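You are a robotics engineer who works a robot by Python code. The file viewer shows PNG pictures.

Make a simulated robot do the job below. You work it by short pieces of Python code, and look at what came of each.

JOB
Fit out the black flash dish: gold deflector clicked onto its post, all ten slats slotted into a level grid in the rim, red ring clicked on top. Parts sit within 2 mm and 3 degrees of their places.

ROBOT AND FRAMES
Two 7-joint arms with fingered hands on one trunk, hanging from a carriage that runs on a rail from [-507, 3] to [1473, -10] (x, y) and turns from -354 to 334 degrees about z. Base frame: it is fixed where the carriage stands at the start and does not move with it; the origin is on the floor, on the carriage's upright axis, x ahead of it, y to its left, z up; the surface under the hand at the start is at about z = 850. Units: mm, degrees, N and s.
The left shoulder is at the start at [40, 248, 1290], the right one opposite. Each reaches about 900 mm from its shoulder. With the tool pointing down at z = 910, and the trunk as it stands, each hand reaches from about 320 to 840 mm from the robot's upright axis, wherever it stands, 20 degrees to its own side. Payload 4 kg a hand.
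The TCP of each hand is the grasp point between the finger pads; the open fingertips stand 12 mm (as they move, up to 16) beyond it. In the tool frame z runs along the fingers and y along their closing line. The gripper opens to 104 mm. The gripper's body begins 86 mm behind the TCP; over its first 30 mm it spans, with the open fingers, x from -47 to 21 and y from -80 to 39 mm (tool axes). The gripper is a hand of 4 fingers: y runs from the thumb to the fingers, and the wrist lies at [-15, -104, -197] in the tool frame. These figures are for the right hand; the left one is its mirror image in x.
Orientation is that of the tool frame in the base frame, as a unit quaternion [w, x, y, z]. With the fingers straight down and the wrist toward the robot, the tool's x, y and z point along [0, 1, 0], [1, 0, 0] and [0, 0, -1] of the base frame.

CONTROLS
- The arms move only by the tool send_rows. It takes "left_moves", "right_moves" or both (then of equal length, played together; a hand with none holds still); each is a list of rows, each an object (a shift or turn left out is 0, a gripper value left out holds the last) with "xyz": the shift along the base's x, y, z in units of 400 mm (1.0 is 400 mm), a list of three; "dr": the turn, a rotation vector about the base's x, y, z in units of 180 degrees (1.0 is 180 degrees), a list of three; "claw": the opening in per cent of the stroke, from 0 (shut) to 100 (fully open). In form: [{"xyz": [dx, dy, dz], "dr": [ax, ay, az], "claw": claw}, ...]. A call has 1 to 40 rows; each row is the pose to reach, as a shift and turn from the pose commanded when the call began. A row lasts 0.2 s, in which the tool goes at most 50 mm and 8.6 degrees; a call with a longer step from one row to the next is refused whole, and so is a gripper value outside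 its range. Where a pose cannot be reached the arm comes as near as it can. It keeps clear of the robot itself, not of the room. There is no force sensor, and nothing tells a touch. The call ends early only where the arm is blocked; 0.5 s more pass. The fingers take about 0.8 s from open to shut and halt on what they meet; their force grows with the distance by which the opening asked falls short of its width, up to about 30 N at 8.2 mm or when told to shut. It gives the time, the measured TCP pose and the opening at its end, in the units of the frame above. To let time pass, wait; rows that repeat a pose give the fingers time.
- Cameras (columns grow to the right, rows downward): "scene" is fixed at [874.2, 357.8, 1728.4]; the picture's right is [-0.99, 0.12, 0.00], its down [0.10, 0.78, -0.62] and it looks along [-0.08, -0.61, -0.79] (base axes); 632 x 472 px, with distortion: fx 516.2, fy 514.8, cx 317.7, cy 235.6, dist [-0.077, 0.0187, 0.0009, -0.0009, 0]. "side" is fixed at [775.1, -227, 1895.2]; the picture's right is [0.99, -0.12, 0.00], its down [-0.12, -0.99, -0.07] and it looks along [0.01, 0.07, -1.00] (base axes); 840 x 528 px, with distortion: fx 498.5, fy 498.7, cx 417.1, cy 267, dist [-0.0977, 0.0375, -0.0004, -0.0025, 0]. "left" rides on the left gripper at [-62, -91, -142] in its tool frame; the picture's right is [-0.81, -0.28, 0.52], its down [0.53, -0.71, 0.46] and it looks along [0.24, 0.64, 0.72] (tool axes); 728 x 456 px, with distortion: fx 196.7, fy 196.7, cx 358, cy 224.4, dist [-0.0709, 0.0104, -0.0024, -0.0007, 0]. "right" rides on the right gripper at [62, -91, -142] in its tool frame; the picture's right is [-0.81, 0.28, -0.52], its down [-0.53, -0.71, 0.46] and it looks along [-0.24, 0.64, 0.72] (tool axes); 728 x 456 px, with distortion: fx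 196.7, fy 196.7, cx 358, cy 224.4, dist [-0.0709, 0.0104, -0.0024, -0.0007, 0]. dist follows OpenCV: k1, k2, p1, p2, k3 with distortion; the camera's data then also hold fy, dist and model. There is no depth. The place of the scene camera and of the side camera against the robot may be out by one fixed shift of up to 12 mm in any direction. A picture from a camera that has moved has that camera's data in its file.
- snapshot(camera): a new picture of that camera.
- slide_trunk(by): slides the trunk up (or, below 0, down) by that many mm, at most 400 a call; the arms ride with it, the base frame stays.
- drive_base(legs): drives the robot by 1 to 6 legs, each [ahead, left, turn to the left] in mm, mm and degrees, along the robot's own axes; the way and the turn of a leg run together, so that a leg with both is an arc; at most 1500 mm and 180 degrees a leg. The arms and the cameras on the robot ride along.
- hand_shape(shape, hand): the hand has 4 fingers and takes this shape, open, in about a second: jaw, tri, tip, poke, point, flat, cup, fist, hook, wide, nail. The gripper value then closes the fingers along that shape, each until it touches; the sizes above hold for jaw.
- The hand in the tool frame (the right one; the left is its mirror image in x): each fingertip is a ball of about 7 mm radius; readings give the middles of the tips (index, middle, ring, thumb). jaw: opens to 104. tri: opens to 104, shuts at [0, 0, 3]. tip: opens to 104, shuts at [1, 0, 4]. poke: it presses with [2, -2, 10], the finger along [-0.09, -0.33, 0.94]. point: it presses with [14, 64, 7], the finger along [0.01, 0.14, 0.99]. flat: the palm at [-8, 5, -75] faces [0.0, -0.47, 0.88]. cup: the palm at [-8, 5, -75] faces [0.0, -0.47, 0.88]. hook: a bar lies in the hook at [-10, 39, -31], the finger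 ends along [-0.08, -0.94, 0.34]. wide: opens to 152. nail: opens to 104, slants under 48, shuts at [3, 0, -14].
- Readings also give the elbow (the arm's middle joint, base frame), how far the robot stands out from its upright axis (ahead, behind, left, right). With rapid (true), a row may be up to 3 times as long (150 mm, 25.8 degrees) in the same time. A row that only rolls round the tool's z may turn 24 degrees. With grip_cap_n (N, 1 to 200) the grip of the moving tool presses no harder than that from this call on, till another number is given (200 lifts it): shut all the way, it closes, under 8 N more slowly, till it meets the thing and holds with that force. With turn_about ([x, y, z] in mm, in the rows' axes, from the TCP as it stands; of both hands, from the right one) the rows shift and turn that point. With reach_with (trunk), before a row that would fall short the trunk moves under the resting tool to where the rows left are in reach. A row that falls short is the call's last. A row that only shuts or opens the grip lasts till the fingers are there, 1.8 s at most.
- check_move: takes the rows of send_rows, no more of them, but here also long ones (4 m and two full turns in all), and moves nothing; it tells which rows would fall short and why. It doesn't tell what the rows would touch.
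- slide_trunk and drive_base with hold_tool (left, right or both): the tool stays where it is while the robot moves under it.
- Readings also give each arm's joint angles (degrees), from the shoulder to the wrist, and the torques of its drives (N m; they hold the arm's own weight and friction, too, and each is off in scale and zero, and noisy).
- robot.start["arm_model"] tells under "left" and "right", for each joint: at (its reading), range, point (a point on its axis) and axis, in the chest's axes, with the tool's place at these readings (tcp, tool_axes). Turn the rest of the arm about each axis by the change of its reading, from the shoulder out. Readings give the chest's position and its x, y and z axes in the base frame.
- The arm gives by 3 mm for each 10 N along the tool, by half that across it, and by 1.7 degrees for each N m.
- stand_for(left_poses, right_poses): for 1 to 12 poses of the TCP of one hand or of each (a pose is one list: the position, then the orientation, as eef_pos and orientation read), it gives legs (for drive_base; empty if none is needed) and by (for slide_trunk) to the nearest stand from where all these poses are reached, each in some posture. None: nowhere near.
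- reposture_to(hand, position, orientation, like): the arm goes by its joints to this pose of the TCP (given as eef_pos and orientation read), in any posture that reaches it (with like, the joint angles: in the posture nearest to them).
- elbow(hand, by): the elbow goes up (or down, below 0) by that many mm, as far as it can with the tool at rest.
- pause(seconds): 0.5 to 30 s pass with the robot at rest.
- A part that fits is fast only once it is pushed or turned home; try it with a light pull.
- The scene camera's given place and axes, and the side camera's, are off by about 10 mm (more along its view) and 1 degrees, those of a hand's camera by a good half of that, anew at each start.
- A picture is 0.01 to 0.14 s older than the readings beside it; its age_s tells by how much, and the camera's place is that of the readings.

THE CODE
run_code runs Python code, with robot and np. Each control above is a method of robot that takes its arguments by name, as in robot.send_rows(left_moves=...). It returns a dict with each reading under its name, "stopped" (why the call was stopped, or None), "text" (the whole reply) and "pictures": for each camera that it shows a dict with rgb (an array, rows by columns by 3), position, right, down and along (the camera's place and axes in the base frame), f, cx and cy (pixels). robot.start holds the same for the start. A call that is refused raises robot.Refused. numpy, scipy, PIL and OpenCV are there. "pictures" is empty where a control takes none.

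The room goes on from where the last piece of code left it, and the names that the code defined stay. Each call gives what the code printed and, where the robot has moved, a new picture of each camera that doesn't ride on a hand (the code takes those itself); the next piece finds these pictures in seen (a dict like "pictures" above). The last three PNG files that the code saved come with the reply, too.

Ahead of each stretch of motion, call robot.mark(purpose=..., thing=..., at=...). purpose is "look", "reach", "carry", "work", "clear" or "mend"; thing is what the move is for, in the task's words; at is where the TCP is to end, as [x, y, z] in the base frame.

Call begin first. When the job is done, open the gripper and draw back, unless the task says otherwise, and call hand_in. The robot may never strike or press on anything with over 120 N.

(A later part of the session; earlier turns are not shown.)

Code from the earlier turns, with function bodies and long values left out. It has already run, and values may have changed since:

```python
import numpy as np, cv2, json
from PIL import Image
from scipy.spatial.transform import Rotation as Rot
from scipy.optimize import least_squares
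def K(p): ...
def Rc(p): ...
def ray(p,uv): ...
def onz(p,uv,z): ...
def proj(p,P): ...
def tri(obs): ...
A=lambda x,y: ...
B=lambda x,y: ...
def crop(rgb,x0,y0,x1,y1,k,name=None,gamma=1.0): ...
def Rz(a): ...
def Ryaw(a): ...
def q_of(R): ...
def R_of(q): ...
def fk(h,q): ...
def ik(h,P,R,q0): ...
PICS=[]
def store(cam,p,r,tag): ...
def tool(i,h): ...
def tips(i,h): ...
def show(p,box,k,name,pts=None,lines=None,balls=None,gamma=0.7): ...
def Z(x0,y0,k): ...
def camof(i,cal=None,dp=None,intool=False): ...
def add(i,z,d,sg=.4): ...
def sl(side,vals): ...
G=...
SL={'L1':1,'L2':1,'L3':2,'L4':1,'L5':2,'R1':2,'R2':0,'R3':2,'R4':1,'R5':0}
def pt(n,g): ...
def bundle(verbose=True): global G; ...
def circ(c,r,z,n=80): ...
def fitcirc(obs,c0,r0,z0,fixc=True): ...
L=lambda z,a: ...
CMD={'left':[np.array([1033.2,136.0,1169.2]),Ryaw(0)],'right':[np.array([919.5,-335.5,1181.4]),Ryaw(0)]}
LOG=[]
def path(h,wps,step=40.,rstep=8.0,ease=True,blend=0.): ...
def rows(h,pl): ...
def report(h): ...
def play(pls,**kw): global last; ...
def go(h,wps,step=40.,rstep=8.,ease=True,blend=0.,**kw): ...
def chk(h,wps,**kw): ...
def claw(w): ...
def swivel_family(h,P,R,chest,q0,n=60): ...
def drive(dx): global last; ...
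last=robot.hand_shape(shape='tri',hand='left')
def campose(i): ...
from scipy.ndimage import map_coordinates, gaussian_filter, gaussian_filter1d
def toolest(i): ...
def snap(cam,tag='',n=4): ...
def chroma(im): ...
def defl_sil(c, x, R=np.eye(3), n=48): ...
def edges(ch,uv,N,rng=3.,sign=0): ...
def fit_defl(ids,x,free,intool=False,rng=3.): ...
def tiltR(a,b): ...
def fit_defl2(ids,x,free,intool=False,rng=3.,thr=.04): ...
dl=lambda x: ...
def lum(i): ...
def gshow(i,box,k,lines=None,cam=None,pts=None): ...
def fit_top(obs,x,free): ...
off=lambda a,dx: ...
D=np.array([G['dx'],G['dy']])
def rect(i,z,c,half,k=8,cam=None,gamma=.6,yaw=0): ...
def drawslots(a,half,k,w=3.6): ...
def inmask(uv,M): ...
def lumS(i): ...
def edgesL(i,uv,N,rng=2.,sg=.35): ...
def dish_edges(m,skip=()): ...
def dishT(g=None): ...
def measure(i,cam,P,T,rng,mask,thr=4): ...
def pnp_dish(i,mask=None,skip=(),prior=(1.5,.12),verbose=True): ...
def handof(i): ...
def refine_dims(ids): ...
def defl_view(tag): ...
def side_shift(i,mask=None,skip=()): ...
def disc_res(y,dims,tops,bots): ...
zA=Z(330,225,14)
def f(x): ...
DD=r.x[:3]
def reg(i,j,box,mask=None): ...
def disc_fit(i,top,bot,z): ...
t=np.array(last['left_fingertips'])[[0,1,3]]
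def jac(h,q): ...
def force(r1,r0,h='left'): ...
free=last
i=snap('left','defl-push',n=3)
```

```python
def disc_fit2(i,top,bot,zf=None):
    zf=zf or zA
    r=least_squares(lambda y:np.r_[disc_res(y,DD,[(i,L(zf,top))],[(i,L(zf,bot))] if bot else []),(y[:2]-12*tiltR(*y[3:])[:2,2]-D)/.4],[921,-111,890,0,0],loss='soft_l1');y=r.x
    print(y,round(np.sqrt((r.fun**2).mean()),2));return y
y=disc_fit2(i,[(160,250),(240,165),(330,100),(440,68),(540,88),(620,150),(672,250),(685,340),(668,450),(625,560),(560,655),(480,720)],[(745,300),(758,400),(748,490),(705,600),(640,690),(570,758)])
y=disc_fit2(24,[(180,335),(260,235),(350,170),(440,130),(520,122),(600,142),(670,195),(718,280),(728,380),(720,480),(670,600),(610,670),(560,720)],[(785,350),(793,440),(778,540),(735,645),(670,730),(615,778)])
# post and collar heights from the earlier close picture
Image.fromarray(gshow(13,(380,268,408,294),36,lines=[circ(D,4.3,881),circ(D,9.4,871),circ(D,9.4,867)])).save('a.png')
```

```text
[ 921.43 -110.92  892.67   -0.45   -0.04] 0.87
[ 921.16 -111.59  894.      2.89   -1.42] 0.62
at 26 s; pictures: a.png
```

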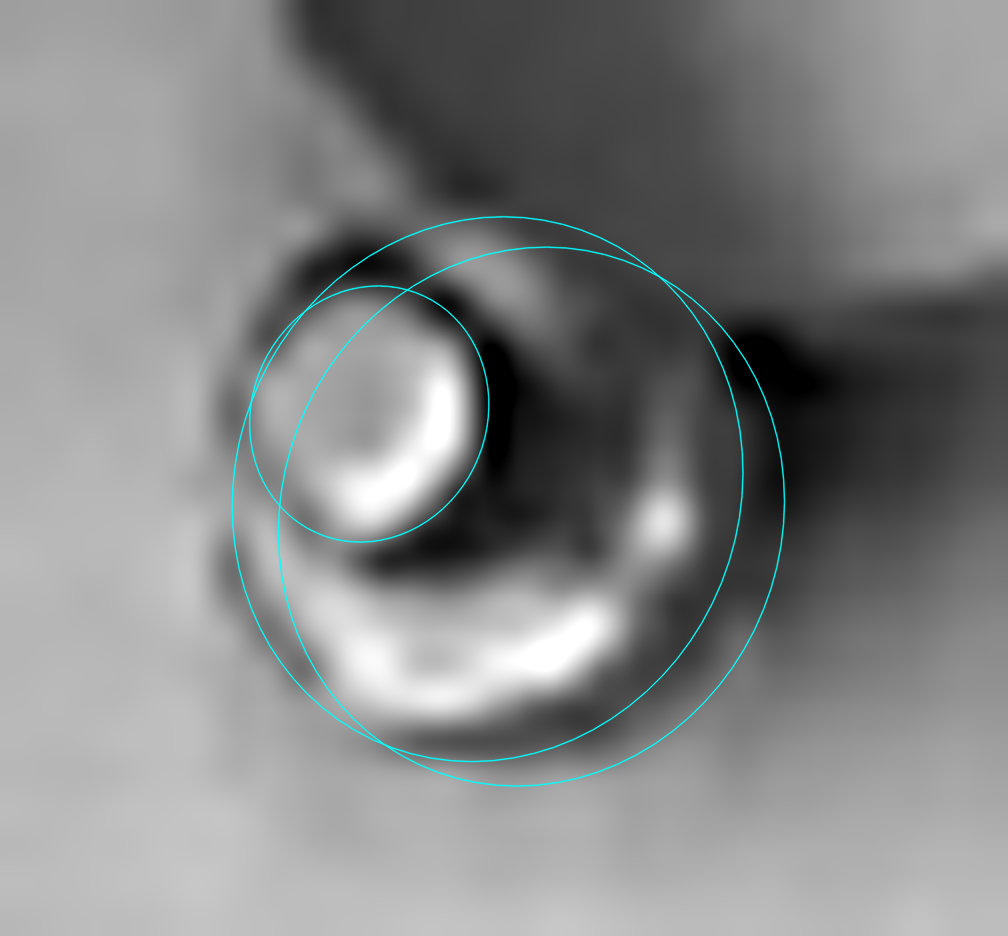

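```python
robot.mark(purpose='work',thing='gold deflector',at=[921.6,-111,899])
R=Ryaw(-53);Pc=np.array([D[0],D[1]+.5,0])
pl=[(CMD['left'][0],CMD['left'][1],claw(58))]+path('left',[(Pc+[0,0,912],R,claw(58))],step=14)
pl+=[(Pc+[0,0,912],R,0)]
play({'left':pl},grip_cap_n=10);free=last
go('left',[(Pc+[0,0,902],None,None),(Pc+[0,0,892],None,None)],step=4,ease=False)
print('force',force(last,free))
i=snap('left','defl-press',n=3);pnp_dish(i);print('hand-cmd',handof(i)[0]-CMD['left'][0])
show(camof(i),(310,180,450,320),7,'a.png',lines=[circ(D,23.8,892.7),circ(D,23.8,888.7)],gamma=0.7);
```

```text
left t 30.3 stop None cmd [ 921.62 -110.47  912.  ] err [ 0.58 -0.03 -0.8 ] rot [-0.22 -0.07 -0.28] w 0.2
   tips [[-9.1, 3.4, 4.2], [9.2, 2.9, 3.8], [25.0, -6.6, -56.0], [-0.5, -6.5, 2.7]] q [49.9, 20.9, -92.5, 124.1, 21.2, -72.4, 51.1] tq [11.25, -3.03, 6.5, 5.09, -0.45, 0.58, 0.16] elb [921.9, 330.7, 1086.1]
left t 31.6 stop None cmd [ 921.62 -110.47  892.  ] err [ 0.98 -2.13 11.  ] rot [-0.51 -0.29 -0.38] w 0.2
   tips [[-8.1, 1.1, 4.4], [8.7, 2.2, 3.2], [25.3, -5.0, -64.4], [0.3, -5.2, 1.6]] q [49.8, 21.0, -93.7, 123.2, 20.0, -70.7, 51.7] tq [5.62, 1.31, -0.29, -3.46, 0.63, -0.54, -0.08] elb [921.1, 331.9, 1085.5]
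force [  3.3   -5.79 -27.1 ]
pnp 26 dp [ 0.66  0.53  0.42 -0.02 -0.1  -0.11] n 253 med 0.21 hand [ 923.14 -111.57  904.2 ]
hand-cmd [ 1.52 -1.1  12.2 ]
at 32 s; pictures: scene, side, a.png
```

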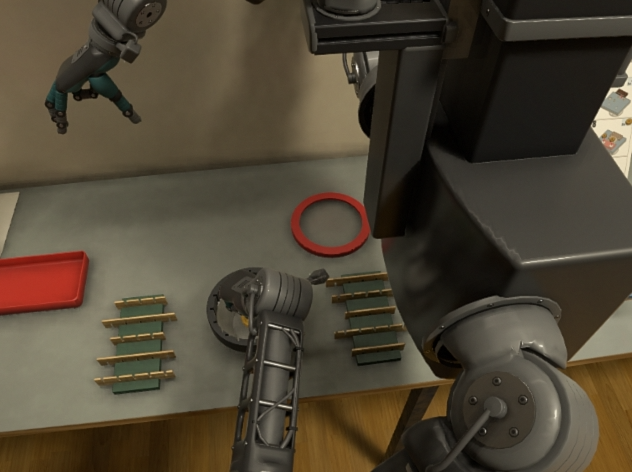

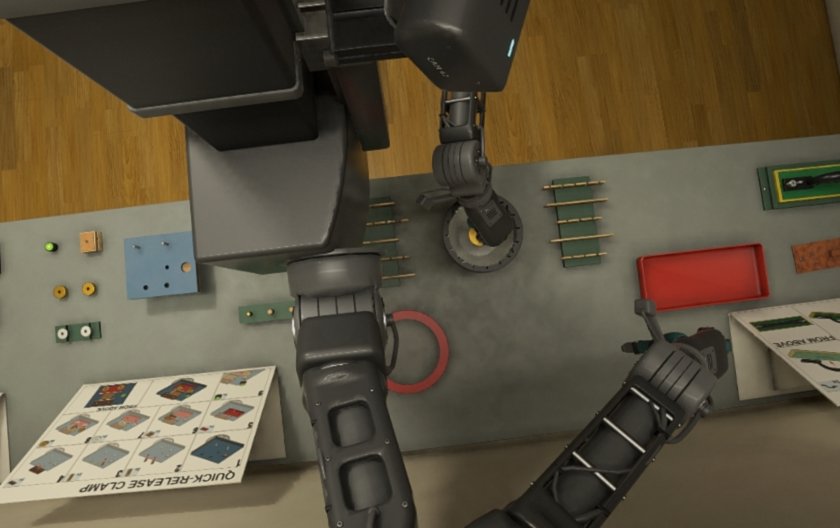

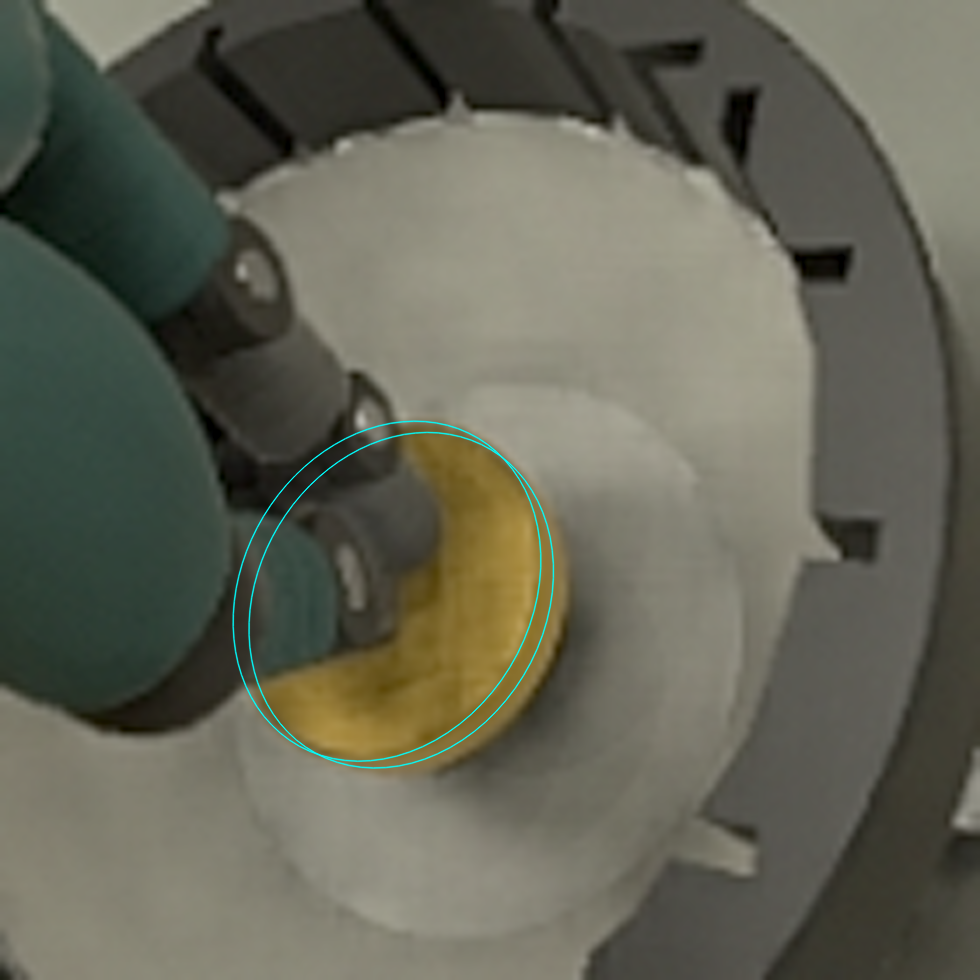

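```python
go('left',[(Pc+[0,0,887],None,None)],step=3,ease=False)
print('force',force(last,free))
i=snap('left','defl-press2',n=3);pnp_dish(i);print('hand-cmd',handof(i)[0]-CMD['left'][0])
A1=gshow(26,(335,232,400,297),11,lines=[circ(D,23.8,892.7)]);A2=gshow(i,(335,232,400,297),11,lines=[circ(D,23.8,892.7)])
Image.fromarray(np.hstack([A1,A2])).save('a.png')
```

```text
left t 32.2 stop None cmd [ 921.62 -110.47  887.  ] err [ 1.08 -2.53 15.9 ] rot [-0.58 -0.07 -0.53] w 0.2
   tips [[-8.1, 1.1, 4.4], [8.7, 2.2, 3.2], [24.6, -4.4, -64.9], [0.3, -5.2, 1.6]] q [49.8, 20.9, -93.6, 123.1, 20.1, -70.6, 51.6] tq [3.51, 2.95, -3.17, -7.09, 0.86, -0.78, -0.1] elb [921.1, 331.9, 1085.5]
force [  5.39  -9.98 -38.97]
pnp 27 dp [ 0.65  0.54  0.45 -0.06 -0.12 -0.11] n 251 med 0.22 hand [ 923.21 -111.97  904.12]
hand-cmd [ 1.59 -1.5  17.12]
at 32 s; pictures: scene, side, a.png
```

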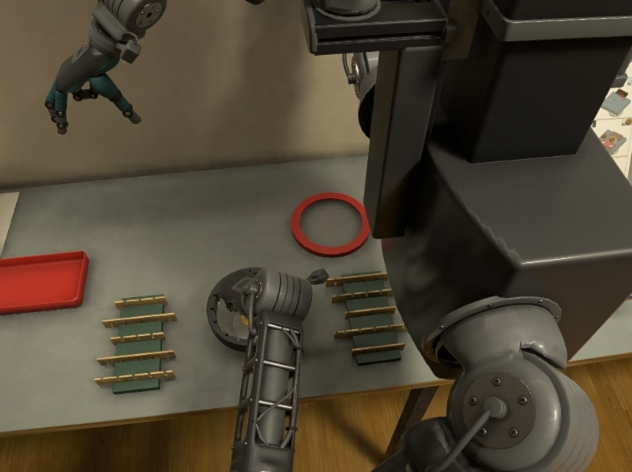

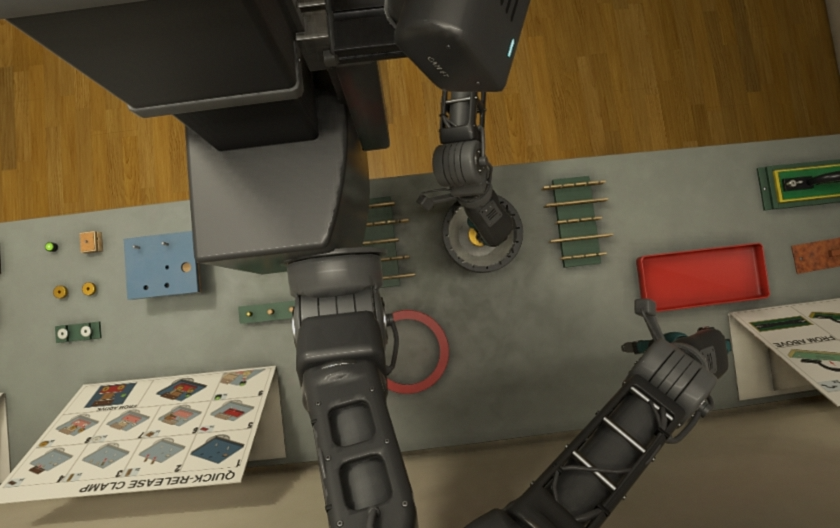

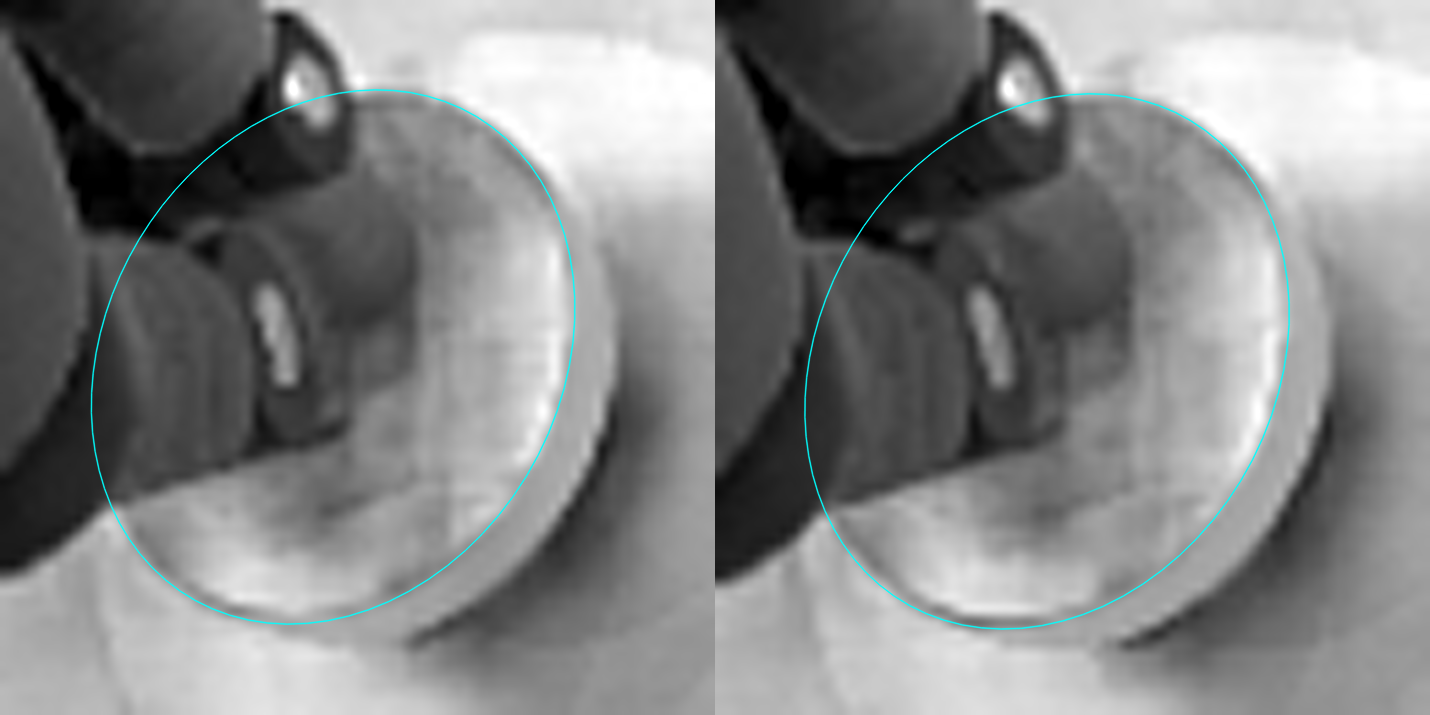

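```python
robot.mark(purpose='work',thing='gold deflector',at=[921.6,-111,892])
pl=path('left',[(Pc+[0,0,909],None,None)],step=12,ease=False)+[(Pc+[0,0,909],R,claw(56))]
pl+=[(Pc+[0,0,z],R,claw(56)) for z in(901,894,892)]+[(Pc+[0,0,892],R,0)]
play({'left':pl},grip_cap_n=7);free=last
i0=snap('left','defl-pull0',n=2);pnp_dish(i0)
go('left',[(Pc+[0,0,895.5],None,None)],step=2,ease=False)
print('force',force(last,free))
i=snap('left','defl-pull1',n=2);pnp_dish(i);print('hand-cmd',handof(i)[0]-CMD['left'][0])
A1=gshow(i0,(330,225,395,295),11,lines=[circ(D,23.8,892.7)]);A2=gshow(i,(330,225,395,295),11,lines=[circ(D,23.8,892.7)])
Image.fromarray(np.hstack([A1,A2])).save('a.png')
```

```text
left t 36.4 stop None cmd [ 921.62 -110.47  892.  ] err [ 1.08 -1.33 -0.3 ] rot [ 0.    0.   -0.17] w 39.9
   tips [[-8.9, 27.6, 3.5], [9.5, 26.9, 4.3], [24.6, -6.6, -64.6], [0.2, -28.8, 3.4]] q [48.6, 21.0, -94.0, 122.0, 18.9, -70.1, 51.4] tq [10.29, -3.78, 5.69, 6.08, -0.09, 0.55, 0.2] elb [913.9, 331.5, 1079.9]
pnp 28 dp [ 0.89  0.04  1.34  0.09 -0.01 -0.04] n 250 med 0.22 hand [ 922.6  -110.95  892.34]
left t 37.1 stop None cmd [ 921.62 -110.47  895.5 ] err [ 0.48  0.67 -2.6 ] rot [ 0.04 -0.11 -0.17] w 40.0
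   tips [[-8.9, 27.6, 3.5], [7.9, 28.1, 4.3], [24.5, -4.0, -66.5], [0.2, -28.8, 3.4]] q [48.7, 21.0, -93.9, 122.2, 19.1, -70.4, 51.4] tq [11.46, -4.45, 7.0, 7.75, -0.09, 0.73, 0.2] elb [911.9, 331.4, 1079.9]
force [-1.17  1.74  5.4 ]
pnp 29 dp [ 2.15  0.41  0.77  0.16 -0.18 -0.06] n 252 med 0.23 hand [ 922.37 -110.72  893.36]
hand-cmd [ 0.75 -0.25 -2.14]
at 37 s; pictures: scene, side, a.png
```

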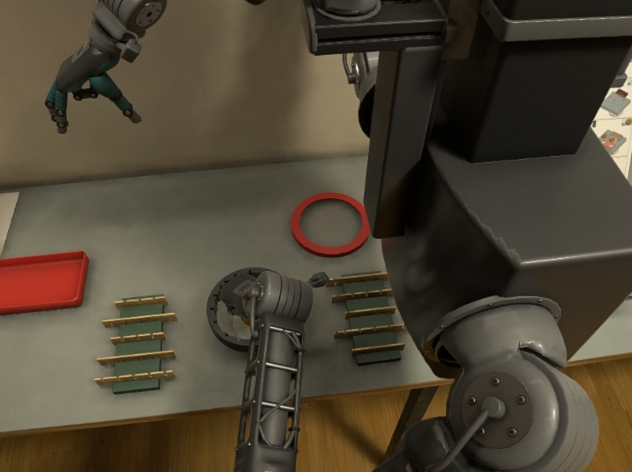

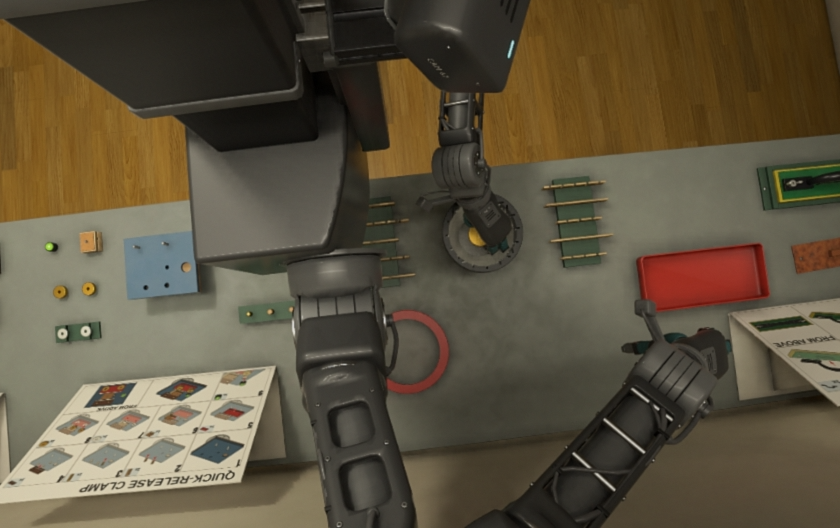

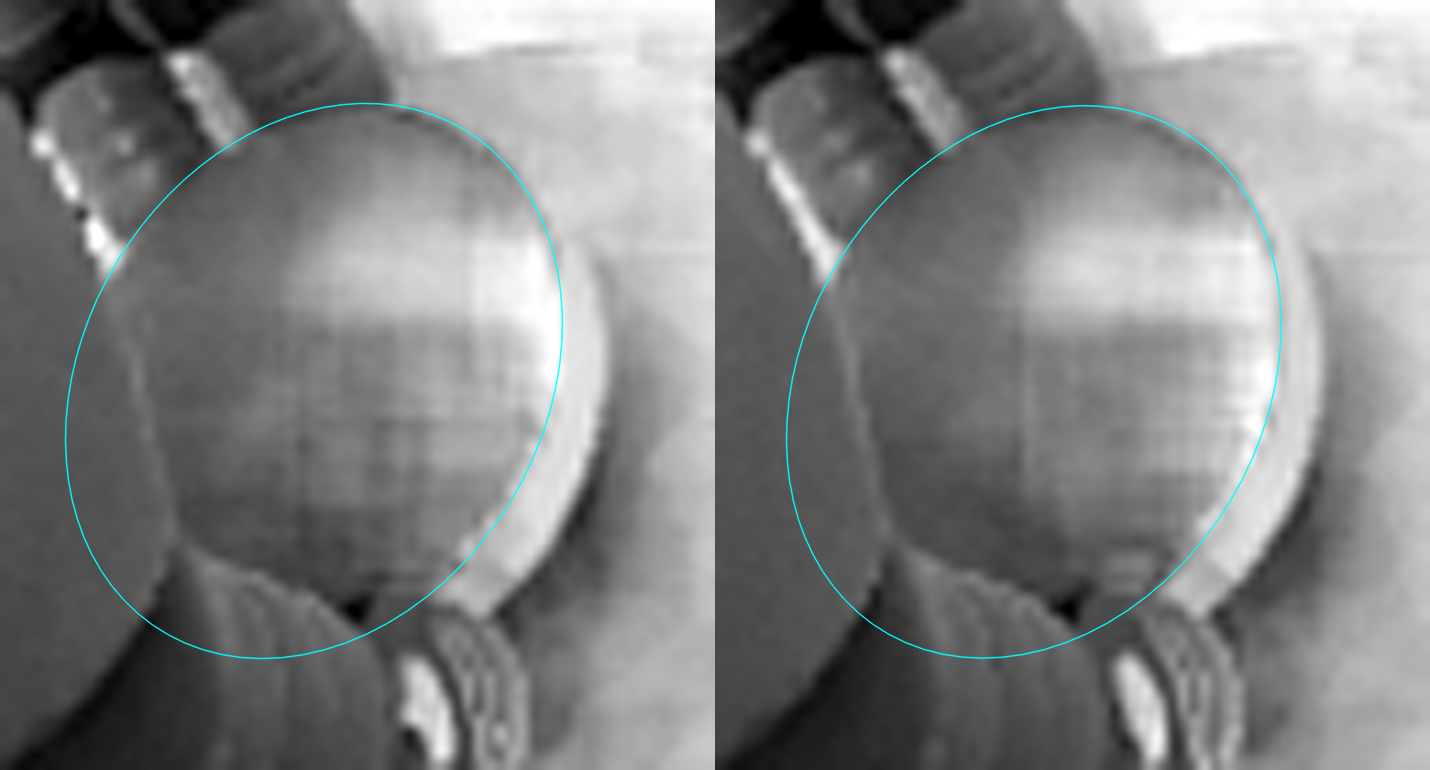

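```python
c=camof(26,intool=True)
def slat_lines(Ls,H=22,up=True,t=3.,w=3.8,nd=11.):
    ks=[-1,0,1] if Ls<100 else [-2,-1,0,1,2];pr=[]
    zn,zo=(0,-H) if up else (-H,0);zb=-nd if up else -H+nd
    pr=[(-Ls/2,zo),(-Ls/2,zn)]
    for k in ks: pr+=[(k*27-w/2,zn),(k*27-w/2,zb),(k*27+w/2,zb),(k*27+w/2,zn)]
    pr+=[(Ls/2,zn),(Ls/2,zo),(-Ls/2,zo)]
    return [np.array([(x,y,z) for x,z in pr]) for y in(t/2,-t/2)]
F=np.diag([1,-1,-1.])
show(c,(250,160,480,340),5,'a.png',lines=[l@F+[0,0,-1] for l in slat_lines(146)]);
def slatT(n): return Rz(G['ryaw']),pt(n+'m',G)
Ls={0:145.8,1:133.7,2:95.0};UP={'L1':1,'L2':0,'L3':1,'L4':0,'L5':1,'R1':0,'R2':1,'R3':0,'R4':1,'R5':0}
def rectv(i,Rs,ts,yoff,xr,zr,k=10,cam=None,gamma=.6):
    cam=cam or camof(i);xs=xr[0]+(np.arange(int((xr[1]-xr[0])*k))+.5)/k;zs=zr[1]-(np.arange(int((zr[1]-zr[0])*k))+.5)/k;Xg,Zg=np.meshgrid(xs,zs)
    uv=proj(cam,np.c_[Xg.ravel(),np.full(Xg.size,yoff),Zg.ravel()]@Rs.T+ts).astype(np.float32).reshape(*Xg.shape,2)
    im=cv2.remap(PICS[i].get('f32',PICS[i]['rgb'].astype(np.float32)).astype(np.float32),uv[...,0],uv[...,1],cv2.INTER_CUBIC)
    return ((im/255).clip(0,1)**gamma*255).astype(np.uint8)
Image.fromarray(np.vstack([rectv(10,*slatT(n),-1.5,(-70,75),(-30,5)) for n in('L5','L4','L3')])).save('b.png')
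```

```text
at 37 s; pictures: a.png, b.png
```

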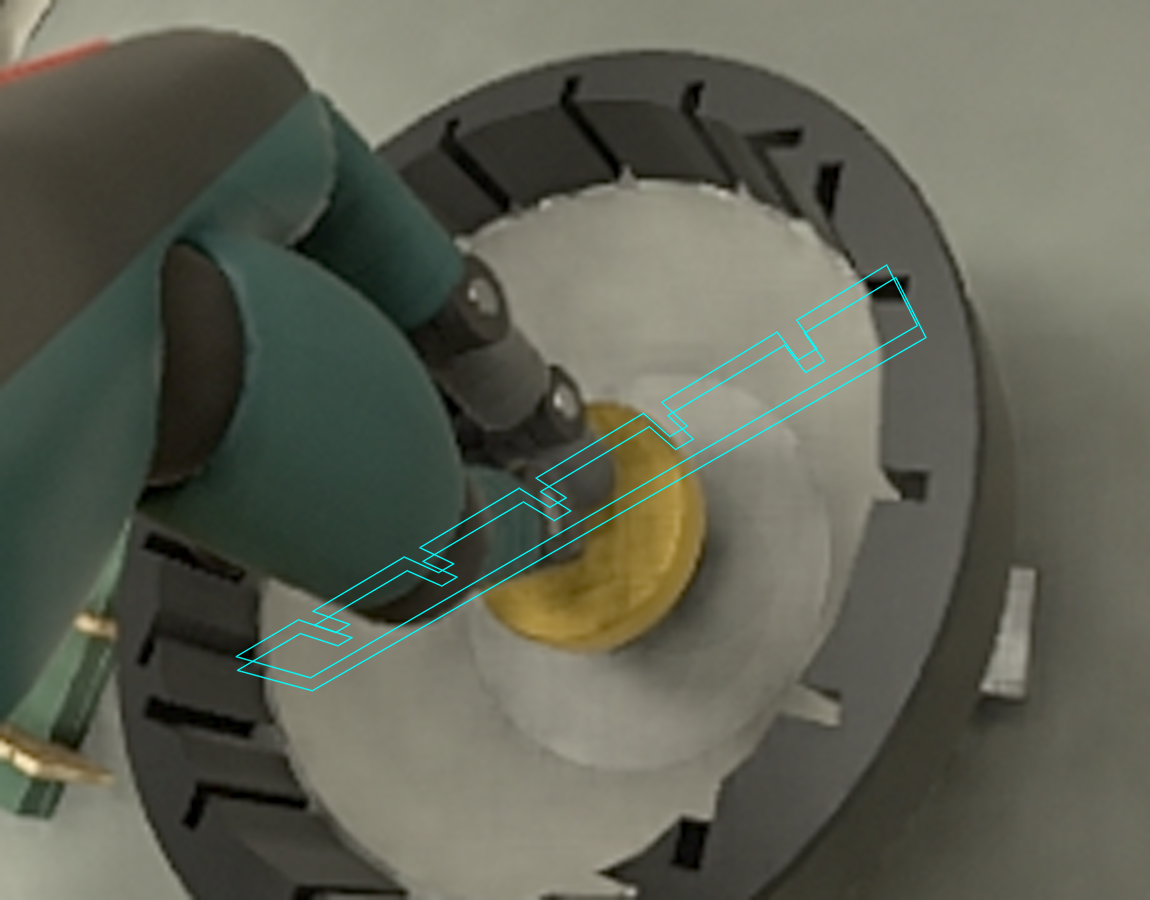

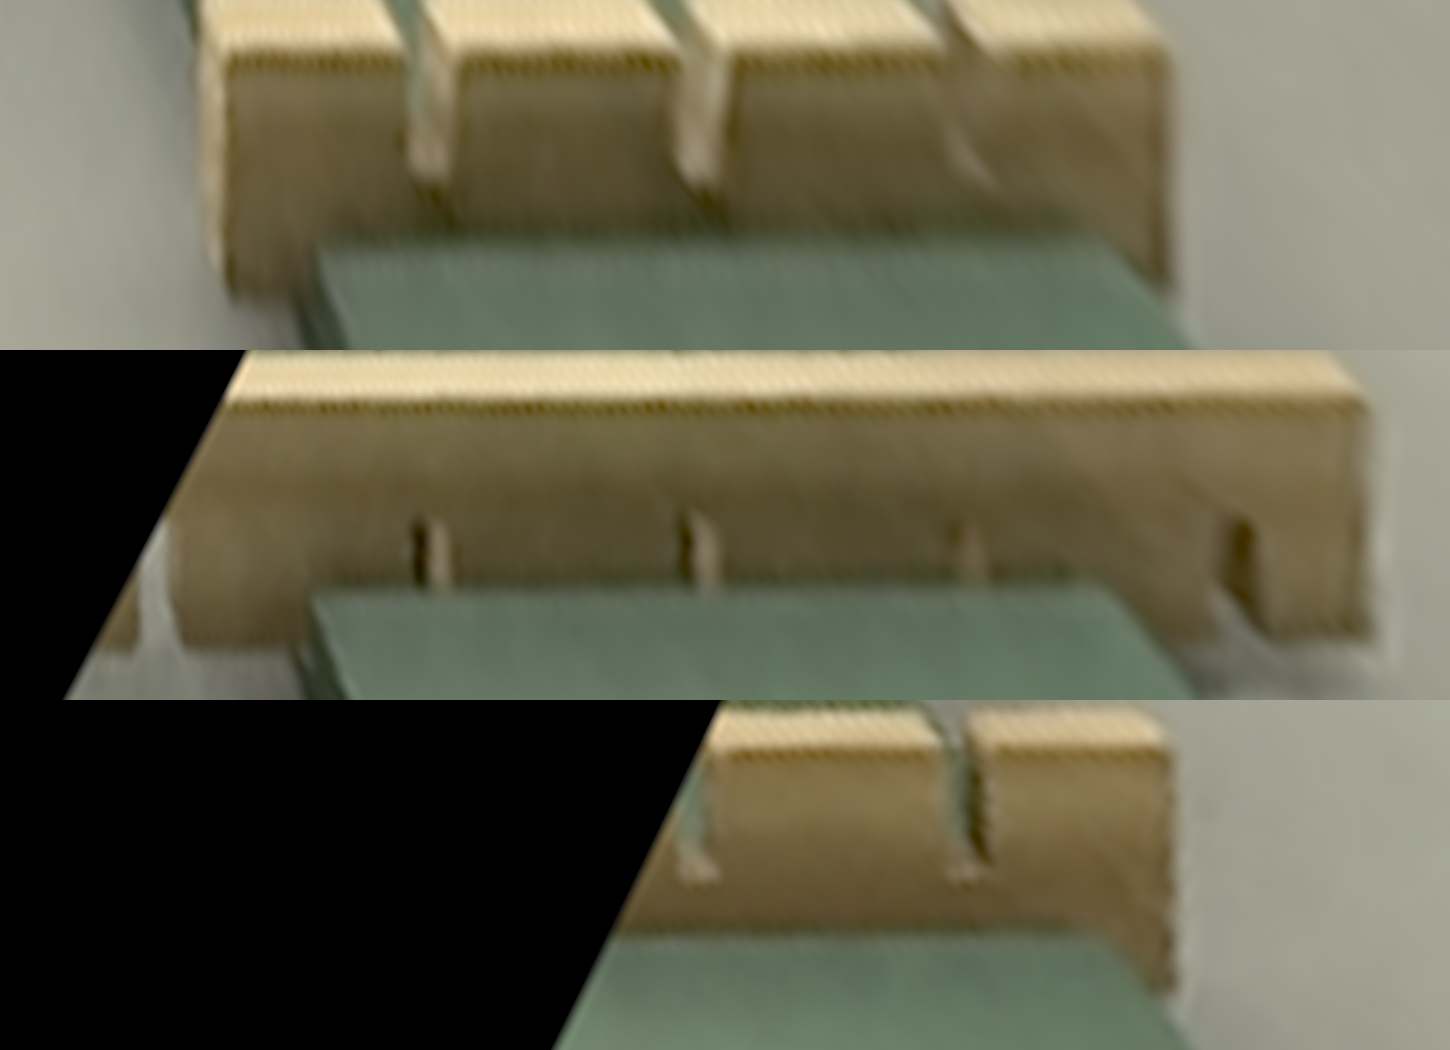

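```python
robot.mark(purpose='clear',thing='gold deflector',at=[921.6,-111,950])
YL=-90+G['ryaw'];RL=Ryaw(YL)
P=pt('L5m',G)+[-0.3,1.2,20]
pl=[(Pc+[0,0,893.5],R,claw(58)),(Pc+[0,0,893.5],R,claw(58))]+path('left',[(Pc+[0,0,925],R,claw(58))],step=20,ease=False)
play({'left':pl+[(Pc+[4,-1,952],R,claw(50))]},grip_cap_n=10)
robot.mark(purpose='reach',thing='short slat, notches up',at=[float(v) for v in pt('L5m',G)])
go('left',[([1010,-140,968],Ryaw(-68),claw(20)),(P+[-10,3,40],Ryaw(-87),claw(20)),(P,RL,claw(20))],blend=.8)
i=snap('left','pre-L5',n=3);print(i,campose(i)[0])
Rs,ts=slatT('L5')
show(camof(i),(250,160,480,400),5,'a.png',lines=[l@Rs.T+ts for l in slat_lines(95,24.5,True,3,4,12.7)]);
```

```text
left t 38.6 stop None cmd [ 925.62 -111.47  952.  ] err [-1.72  0.17 -1.3 ] rot [-0.11 -0.04 -0.17] w 50.7
   tips [[-9.4, 32.4, 4.0], [9.6, 33.1, 4.0], [24.5, -7.4, -55.4], [0.4, -33.7, 3.8]] q [52.8, 20.0, -89.4, 127.3, 25.9, -76.8, 51.2] tq [12.03, -2.4, 6.84, 4.12, -0.42, 0.62, 0.12] elb [931.6, 324.2, 1099.4]
left t 40.7 stop None cmd [1134.89 -177.27  900.01] err [-2.09 -1.63 -1.51] rot [ 0.    0.11 -0.35] w 19.5
   tips [[-8.9, 17.0, 4.6], [7.6, 16.9, 4.4], [24.9, -6.9, -54.9], [-0.4, -18.0, 3.3]] q [61.9, 2.3, -81.5, 66.4, 81.8, -53.1, -35.0] tq [17.9, -3.81, 7.31, 3.82, 0.29, 0.7, 0.19] elb [966.3, 225.0, 1139.9]
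30 [1131.67 -179.39  898.16]
at 41 s; pictures: scene, side, a.png
```

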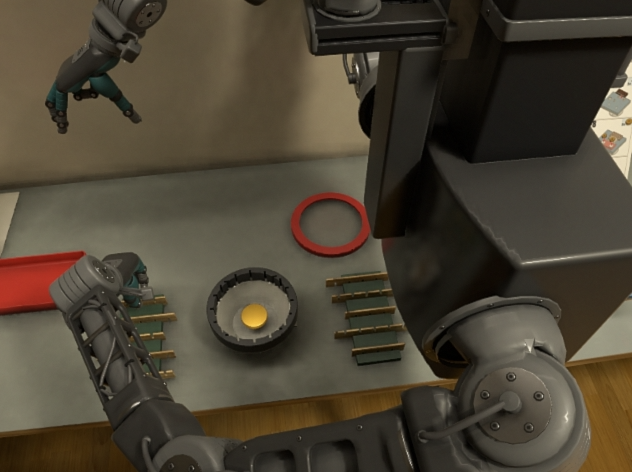

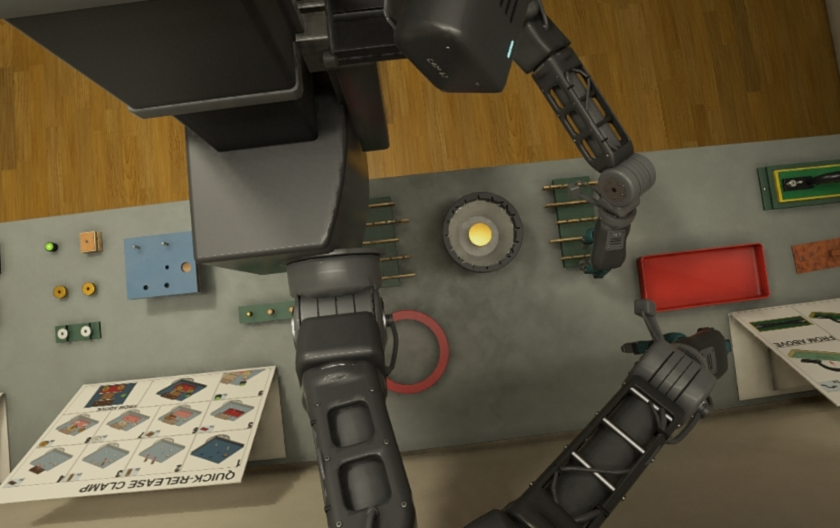

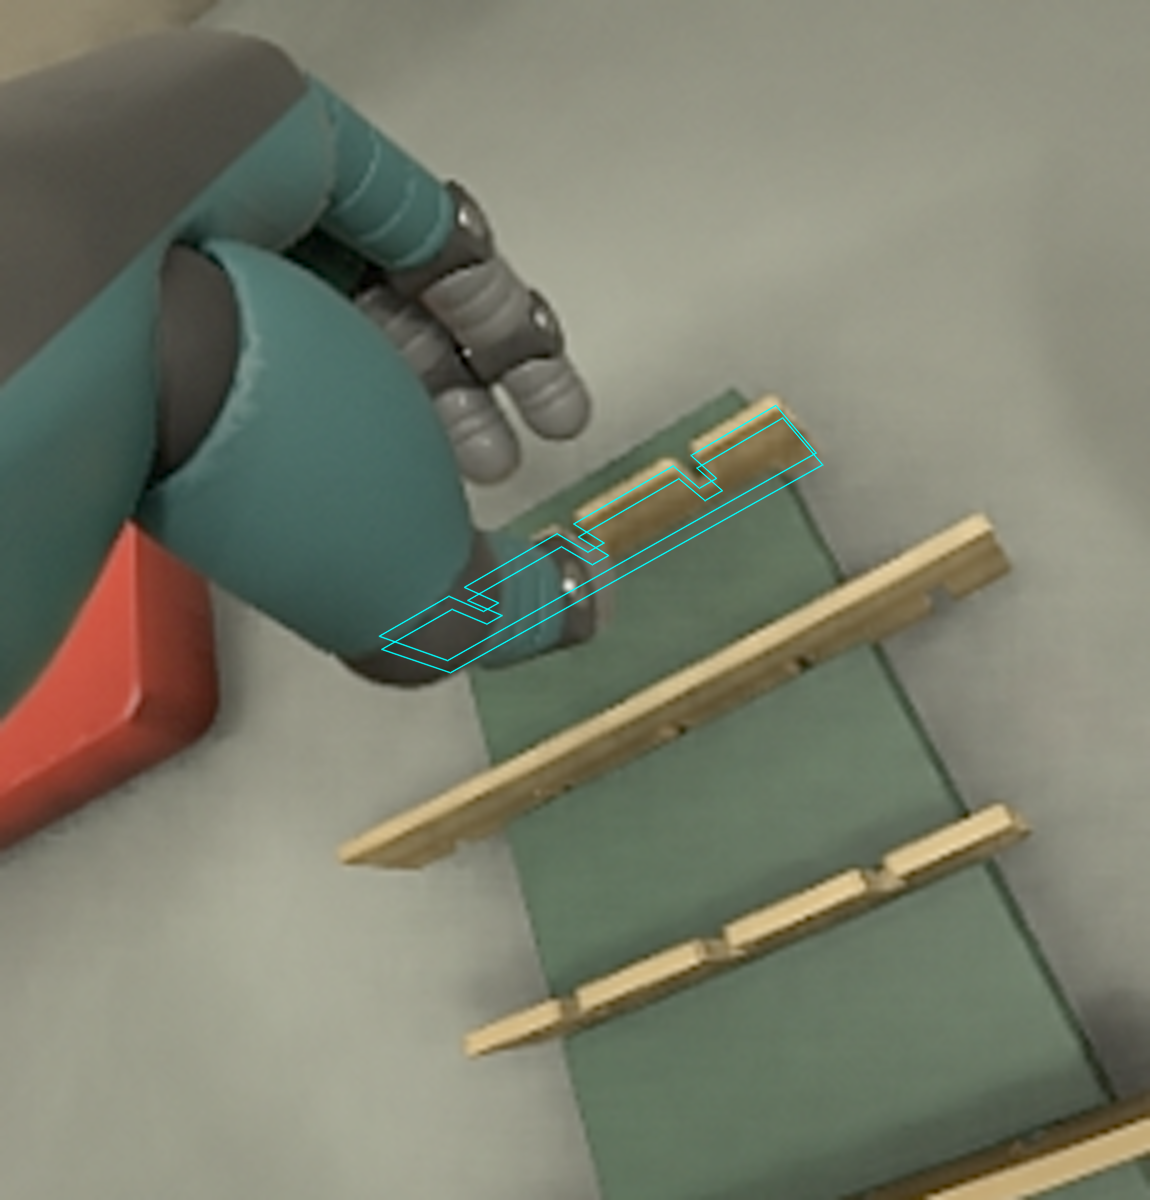

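```python
SD={'t':3.0,'H':24.5,'w':4.2,'wm':5.0,'nd':12.7,'L0':145.8,'L1':133.7,'L2':95.0}
def slat_edges(kind,up,camS,sd=None,zmin=-99,xhide=None,botonly=False):
    """edge samples in the slat frame (origin top centre, z up). camS: camera in that frame. below zmin hidden for |x|<xhide"""
    sd=sd or SD;Lh=sd['L%d'%kind]/2;L0={0:72.9,1:66.8,2:47.5}[kind];t=sd['t']/2;H=sd['H'];s_=1 if camS[1]>0 else -1
    ks=[-27.,0,27.] if kind==2 else [-54.,-27.,0,27.,54.];P=[];T=[];tag=[]
    def a(p,d,g):
        if p[2]<zmin and (xhide is None or abs(p[0])<xhide): P.append(p);T.append(d);tag.append(-1)
        else: P.append(p);T.append(d);tag.append(g)
    X,Y,Zv=(1,0,0),(0,1,0),(0,0,1)
    for x in np.arange(-L0+2,L0-1.9,1.5):
        nn=min(abs(x-k) for k in ks)<4.5
        if not(up and nn): a((x,-s_*t,0),X,0);a((x,s_*t,0),X,1)
        if up or not nn: a((x,s_*t,-H),X,2)
    for e in(-1,1):
        endvis=camS[0]*e>L0+8
        for f_ in np.linspace(.12,.88,9):
            a((e*Lh,(-s_*t if endvis else s_*t),-H*f_),Zv,3)
        for y in(-.5,0,.5): 
            if not endvis: a((e*Lh,y,0),Y,4)
    if up:
        for k in ks:
            for e in(-1,1):
                # top face's short edges at the notch mouths
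                for y in(-.4,.4): a((k+e*sd['wm']/2,y,0),Y,5)
    return np.array(P,float),np.array(T,float),np.array(tag)
def pose6(x,R0_,t0): return R0_@Rot.from_rotvec(np.radians(x[3:6])).as_matrix(),t0+R0_@x[:3]
def edgesS(i,uv,N,rng,sign,sg=.35):
    t=np.arange(-rng-.25,rng+.26,.25);X=uv[:,None,:]+t[None,:,None]*N[:,None,:]
    pr=map_coordinates(lumS(i),[X[...,1],X[...,0]],order=3,mode='nearest',prefilter=False)
    g=gaussian_filter1d(pr,sg*4,axis=1,order=1,mode='nearest')*4;ga=np.where(sign[:,None]==0,np.abs(g),g*sign[:,None])
    pk=(ga[:,1:-1]>=ga[:,:-2])&(ga[:,1:-1]>=ga[:,2:])&(ga[:,1:-1]>0);sc_=np.where(pk,ga[:,1:-1]*np.exp(-.5*(t[1:-1]/(rng*.7))**2),0)
    k=sc_.argmax(1)+1;ii=np.arange(len(k));a,b,c_=ga[ii,k-1],ga[ii,k],ga[ii,k+1];ok=sc_.max(1)>0
    d=np.where(ok,(a-c_)/(2*(a-2*b+c_)-1e-9),0)
    return t[k]+d*.25,np.where(ok,b,0)
def woodness(i):
    if 'WD' not in PICS[i]:
        im=PICS[i].get('f32',PICS[i]['rgb']).astype(np.float32);PICS[i]['WD']=(im[...,0]-im[...,2])/(im.sum(-1)+10)+(im[...,0]-im[...,1])/(im.sum(-1)+10)
    return PICS[i]['WD']
def slat_meas(i,cam,Rs,ts,P,T,tag,rng,mask,thr=3):
    Pw=P@Rs.T+ts;uv=proj(cam,Pw);d=proj(cam,Pw+T@Rs.T*.3)-uv;d/=np.linalg.norm(d,axis=1)[:,None];N=np.c_[-d[:,1],d[:,0]]
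    # top face is bright: sign for the two long top edges
    mid=proj(cam,(P*[1,0,1])@Rs.T+ts);sg=np.where((tag==0)|(tag==1),np.sign(((mid-uv)*N).sum(1)),0)
    o,g=edgesS(i,uv,N,rng,sg);ok=(g>thr)&~inmask(uv,mask)&(tag>=0)
    return N,(uv*N).sum(1)+o,ok
def fit_slat(i,cam,kind,up,R0_,t0,mask,prior=(3,3,3,5,3,3),zmin=-99,xhide=None,coarse=True,verbose=True,x0=None,use=None):
    camS=R0_.T@(cam['position']-t0);P,T,tag=slat_edges(kind,up,camS,None,zmin,xhide);x=np.zeros(6) if x0 is None else np.array(x0,float);pr=np.array(prior,float)
    if use is not None: tag=np.where(np.isin(tag,use),tag,-1)
    if coarse:
        Y=gaussian_filter(lum(i),.5);best=None;Q=P[tag==0]*[1,0,1];s_=np.sign(camS[1]);Qm=np.c_[np.array([-27.,0,27.]),np.zeros((3,2))]
        for dy in np.arange(-4,4.1,.5):
            for yw in np.arange(-4,4.1,.5):
                Rs,ts=pose6(np.array([0,dy,0,0,0,yw]),R0_,t0);v=[]
                for o in([0,0,0],[0,-s_*3.5,0],[0,s_*1.5,-4]):
                    uv=proj(cam,(Q+o)@Rs.T+ts);v.append(map_coordinates(Y,uv.T[::-1],order=1))
                    if o==[0,0,0]: ok=~inmask(uv,mask)
                sc_=np.minimum(v[0]-v[1],v[0]-v[2])[ok].mean()
                if best is None or sc_>best[0]:best=(sc_,dy,yw)
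        x[1]=best[1];x[5]=best[2]
    for rng in(2.5,2.5,2.,1.5,1.2,1.2):
        N,m,ok=slat_meas(i,cam,*pose6(x,R0_,t0),P,T,tag,rng,mask)
        def f(y):
            Rs,ts=pose6(y,R0_,t0);return np.r_[((proj(cam,P[ok]@Rs.T+ts).reshape(-1,2)*N[ok]).sum(1)-m[ok])/.35,y/pr]
        r=least_squares(f,x,loss='soft_l1');x=r.x
    sg=np.sqrt(np.diag(np.linalg.inv(r.jac.T@r.jac)));res=r.fun[:-6]*.35
    if verbose: print('slat',x,'sd',sg,'n/med',{int(g):(int((tag[ok]==g).sum()),round(float(np.median(np.abs(res[tag[ok]==g]))),2)) for g in np.unique(tag[ok])})
    Rs,ts=pose6(x,R0_,t0)
    return dict(x=x,R=Rs,t=ts,N=N,m=m,ok=ok,camS=camS,kind=kind,up=up,R0=R0_,t0=t0,cam=cam,i=i,zmin=zmin,xhide=xhide,tag=tag)
def poly(pts,z=None):
    M=HMB.copy();cv2.fillPoly(M,[np.array([z(*p) for p in pts] if z else pts).round().astype(np.int32)],1);return M
HMB=np.zeros((456,728),np.uint8);cv2.fillPoly(HMB,[(np.array([(0,300),(250,360),(330,380),(480,345),(600,322),(640,340),(600,500),(555,545),(480,635),(400,745),(300,912),(0,912)])/2).astype(np.int32)],1)
z5=Z(250,160,5)
HOPEN=poly([(200,25),(320,60),(480,180),(565,290),(600,400),(585,445),(530,480),(490,500),(500,520),(600,535),(625,590),(610,640),(490,680),(420,700),(340,675),(130,525)],z5)
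HSHUT=poly([(200,25),(320,70),(480,235),(535,300),(600,370),(632,470),(615,530),(615,570),(590,610),(500,625),(450,655),(370,655),(130,525)],z5)
i=30;cam=camof(i);FS={}
for n_ in('L5','L4','L3','L2'):
    Rs,ts=slatT(n_);print(n_,end=' ');FS[n_]=fit_slat(i,cam,SL[n_],UP[n_],Rs,ts,HOPEN,prior=(2,2,1.5,1.5,.3,.5),zmin=-17,xhide=47)
def sl_lines(fs): return [l@fs['R'].T+fs['t'] for l in slat_lines(SD['L%d'%fs['kind']],SD['H'],fs['up'],SD['t'],SD['w'],SD['nd'])]
show(cam,(305,225,470,400),7,'a.png',lines=sum([sl_lines(f_) for f_ in FS.values()],[]));
```

```text
L5 slat [-0.12 -3.32 -1.92  0.   -0.06  0.06] sd [0.23 0.6  0.99 1.39 0.28 0.26] n/med {0: (22, 0.07), 1: (22, 0.05), 3: (9, 0.31), 5: (7, 0.18)}
L4 slat [-0.81 -1.89  0.1   0.46 -0.03  0.13] sd [0.1  0.13 0.38 0.24 0.26 0.09] n/med {0: (87, 0.06), 1: (87, 0.06), 2: (12, 0.11), 3: (18, 0.09), 4: (6, 0.17)}
L3 slat [-0.11 -2.08 -2.47  0.51 -0.22  0.1 ] sd [0.22 0.07 0.57 0.47 0.37 0.07] n/med {0: (43, 0.06), 1: (43, 0.08), 3: (18, 0.35), 4: (3, 0.12), 5: (12, 0.5)}
L2 slat [-1.08 -1.74 -0.23 -0.46 -0.18  0.09] sd [0.09 0.04 0.35 0.15 0.29 0.04] n/med {0: (87, 0.09), 1: (87, 0.07), 2: (12, 0.09), 3: (18, 0.09), 4: (6, 0.1)}
at 41 s; pictures: a.png
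```

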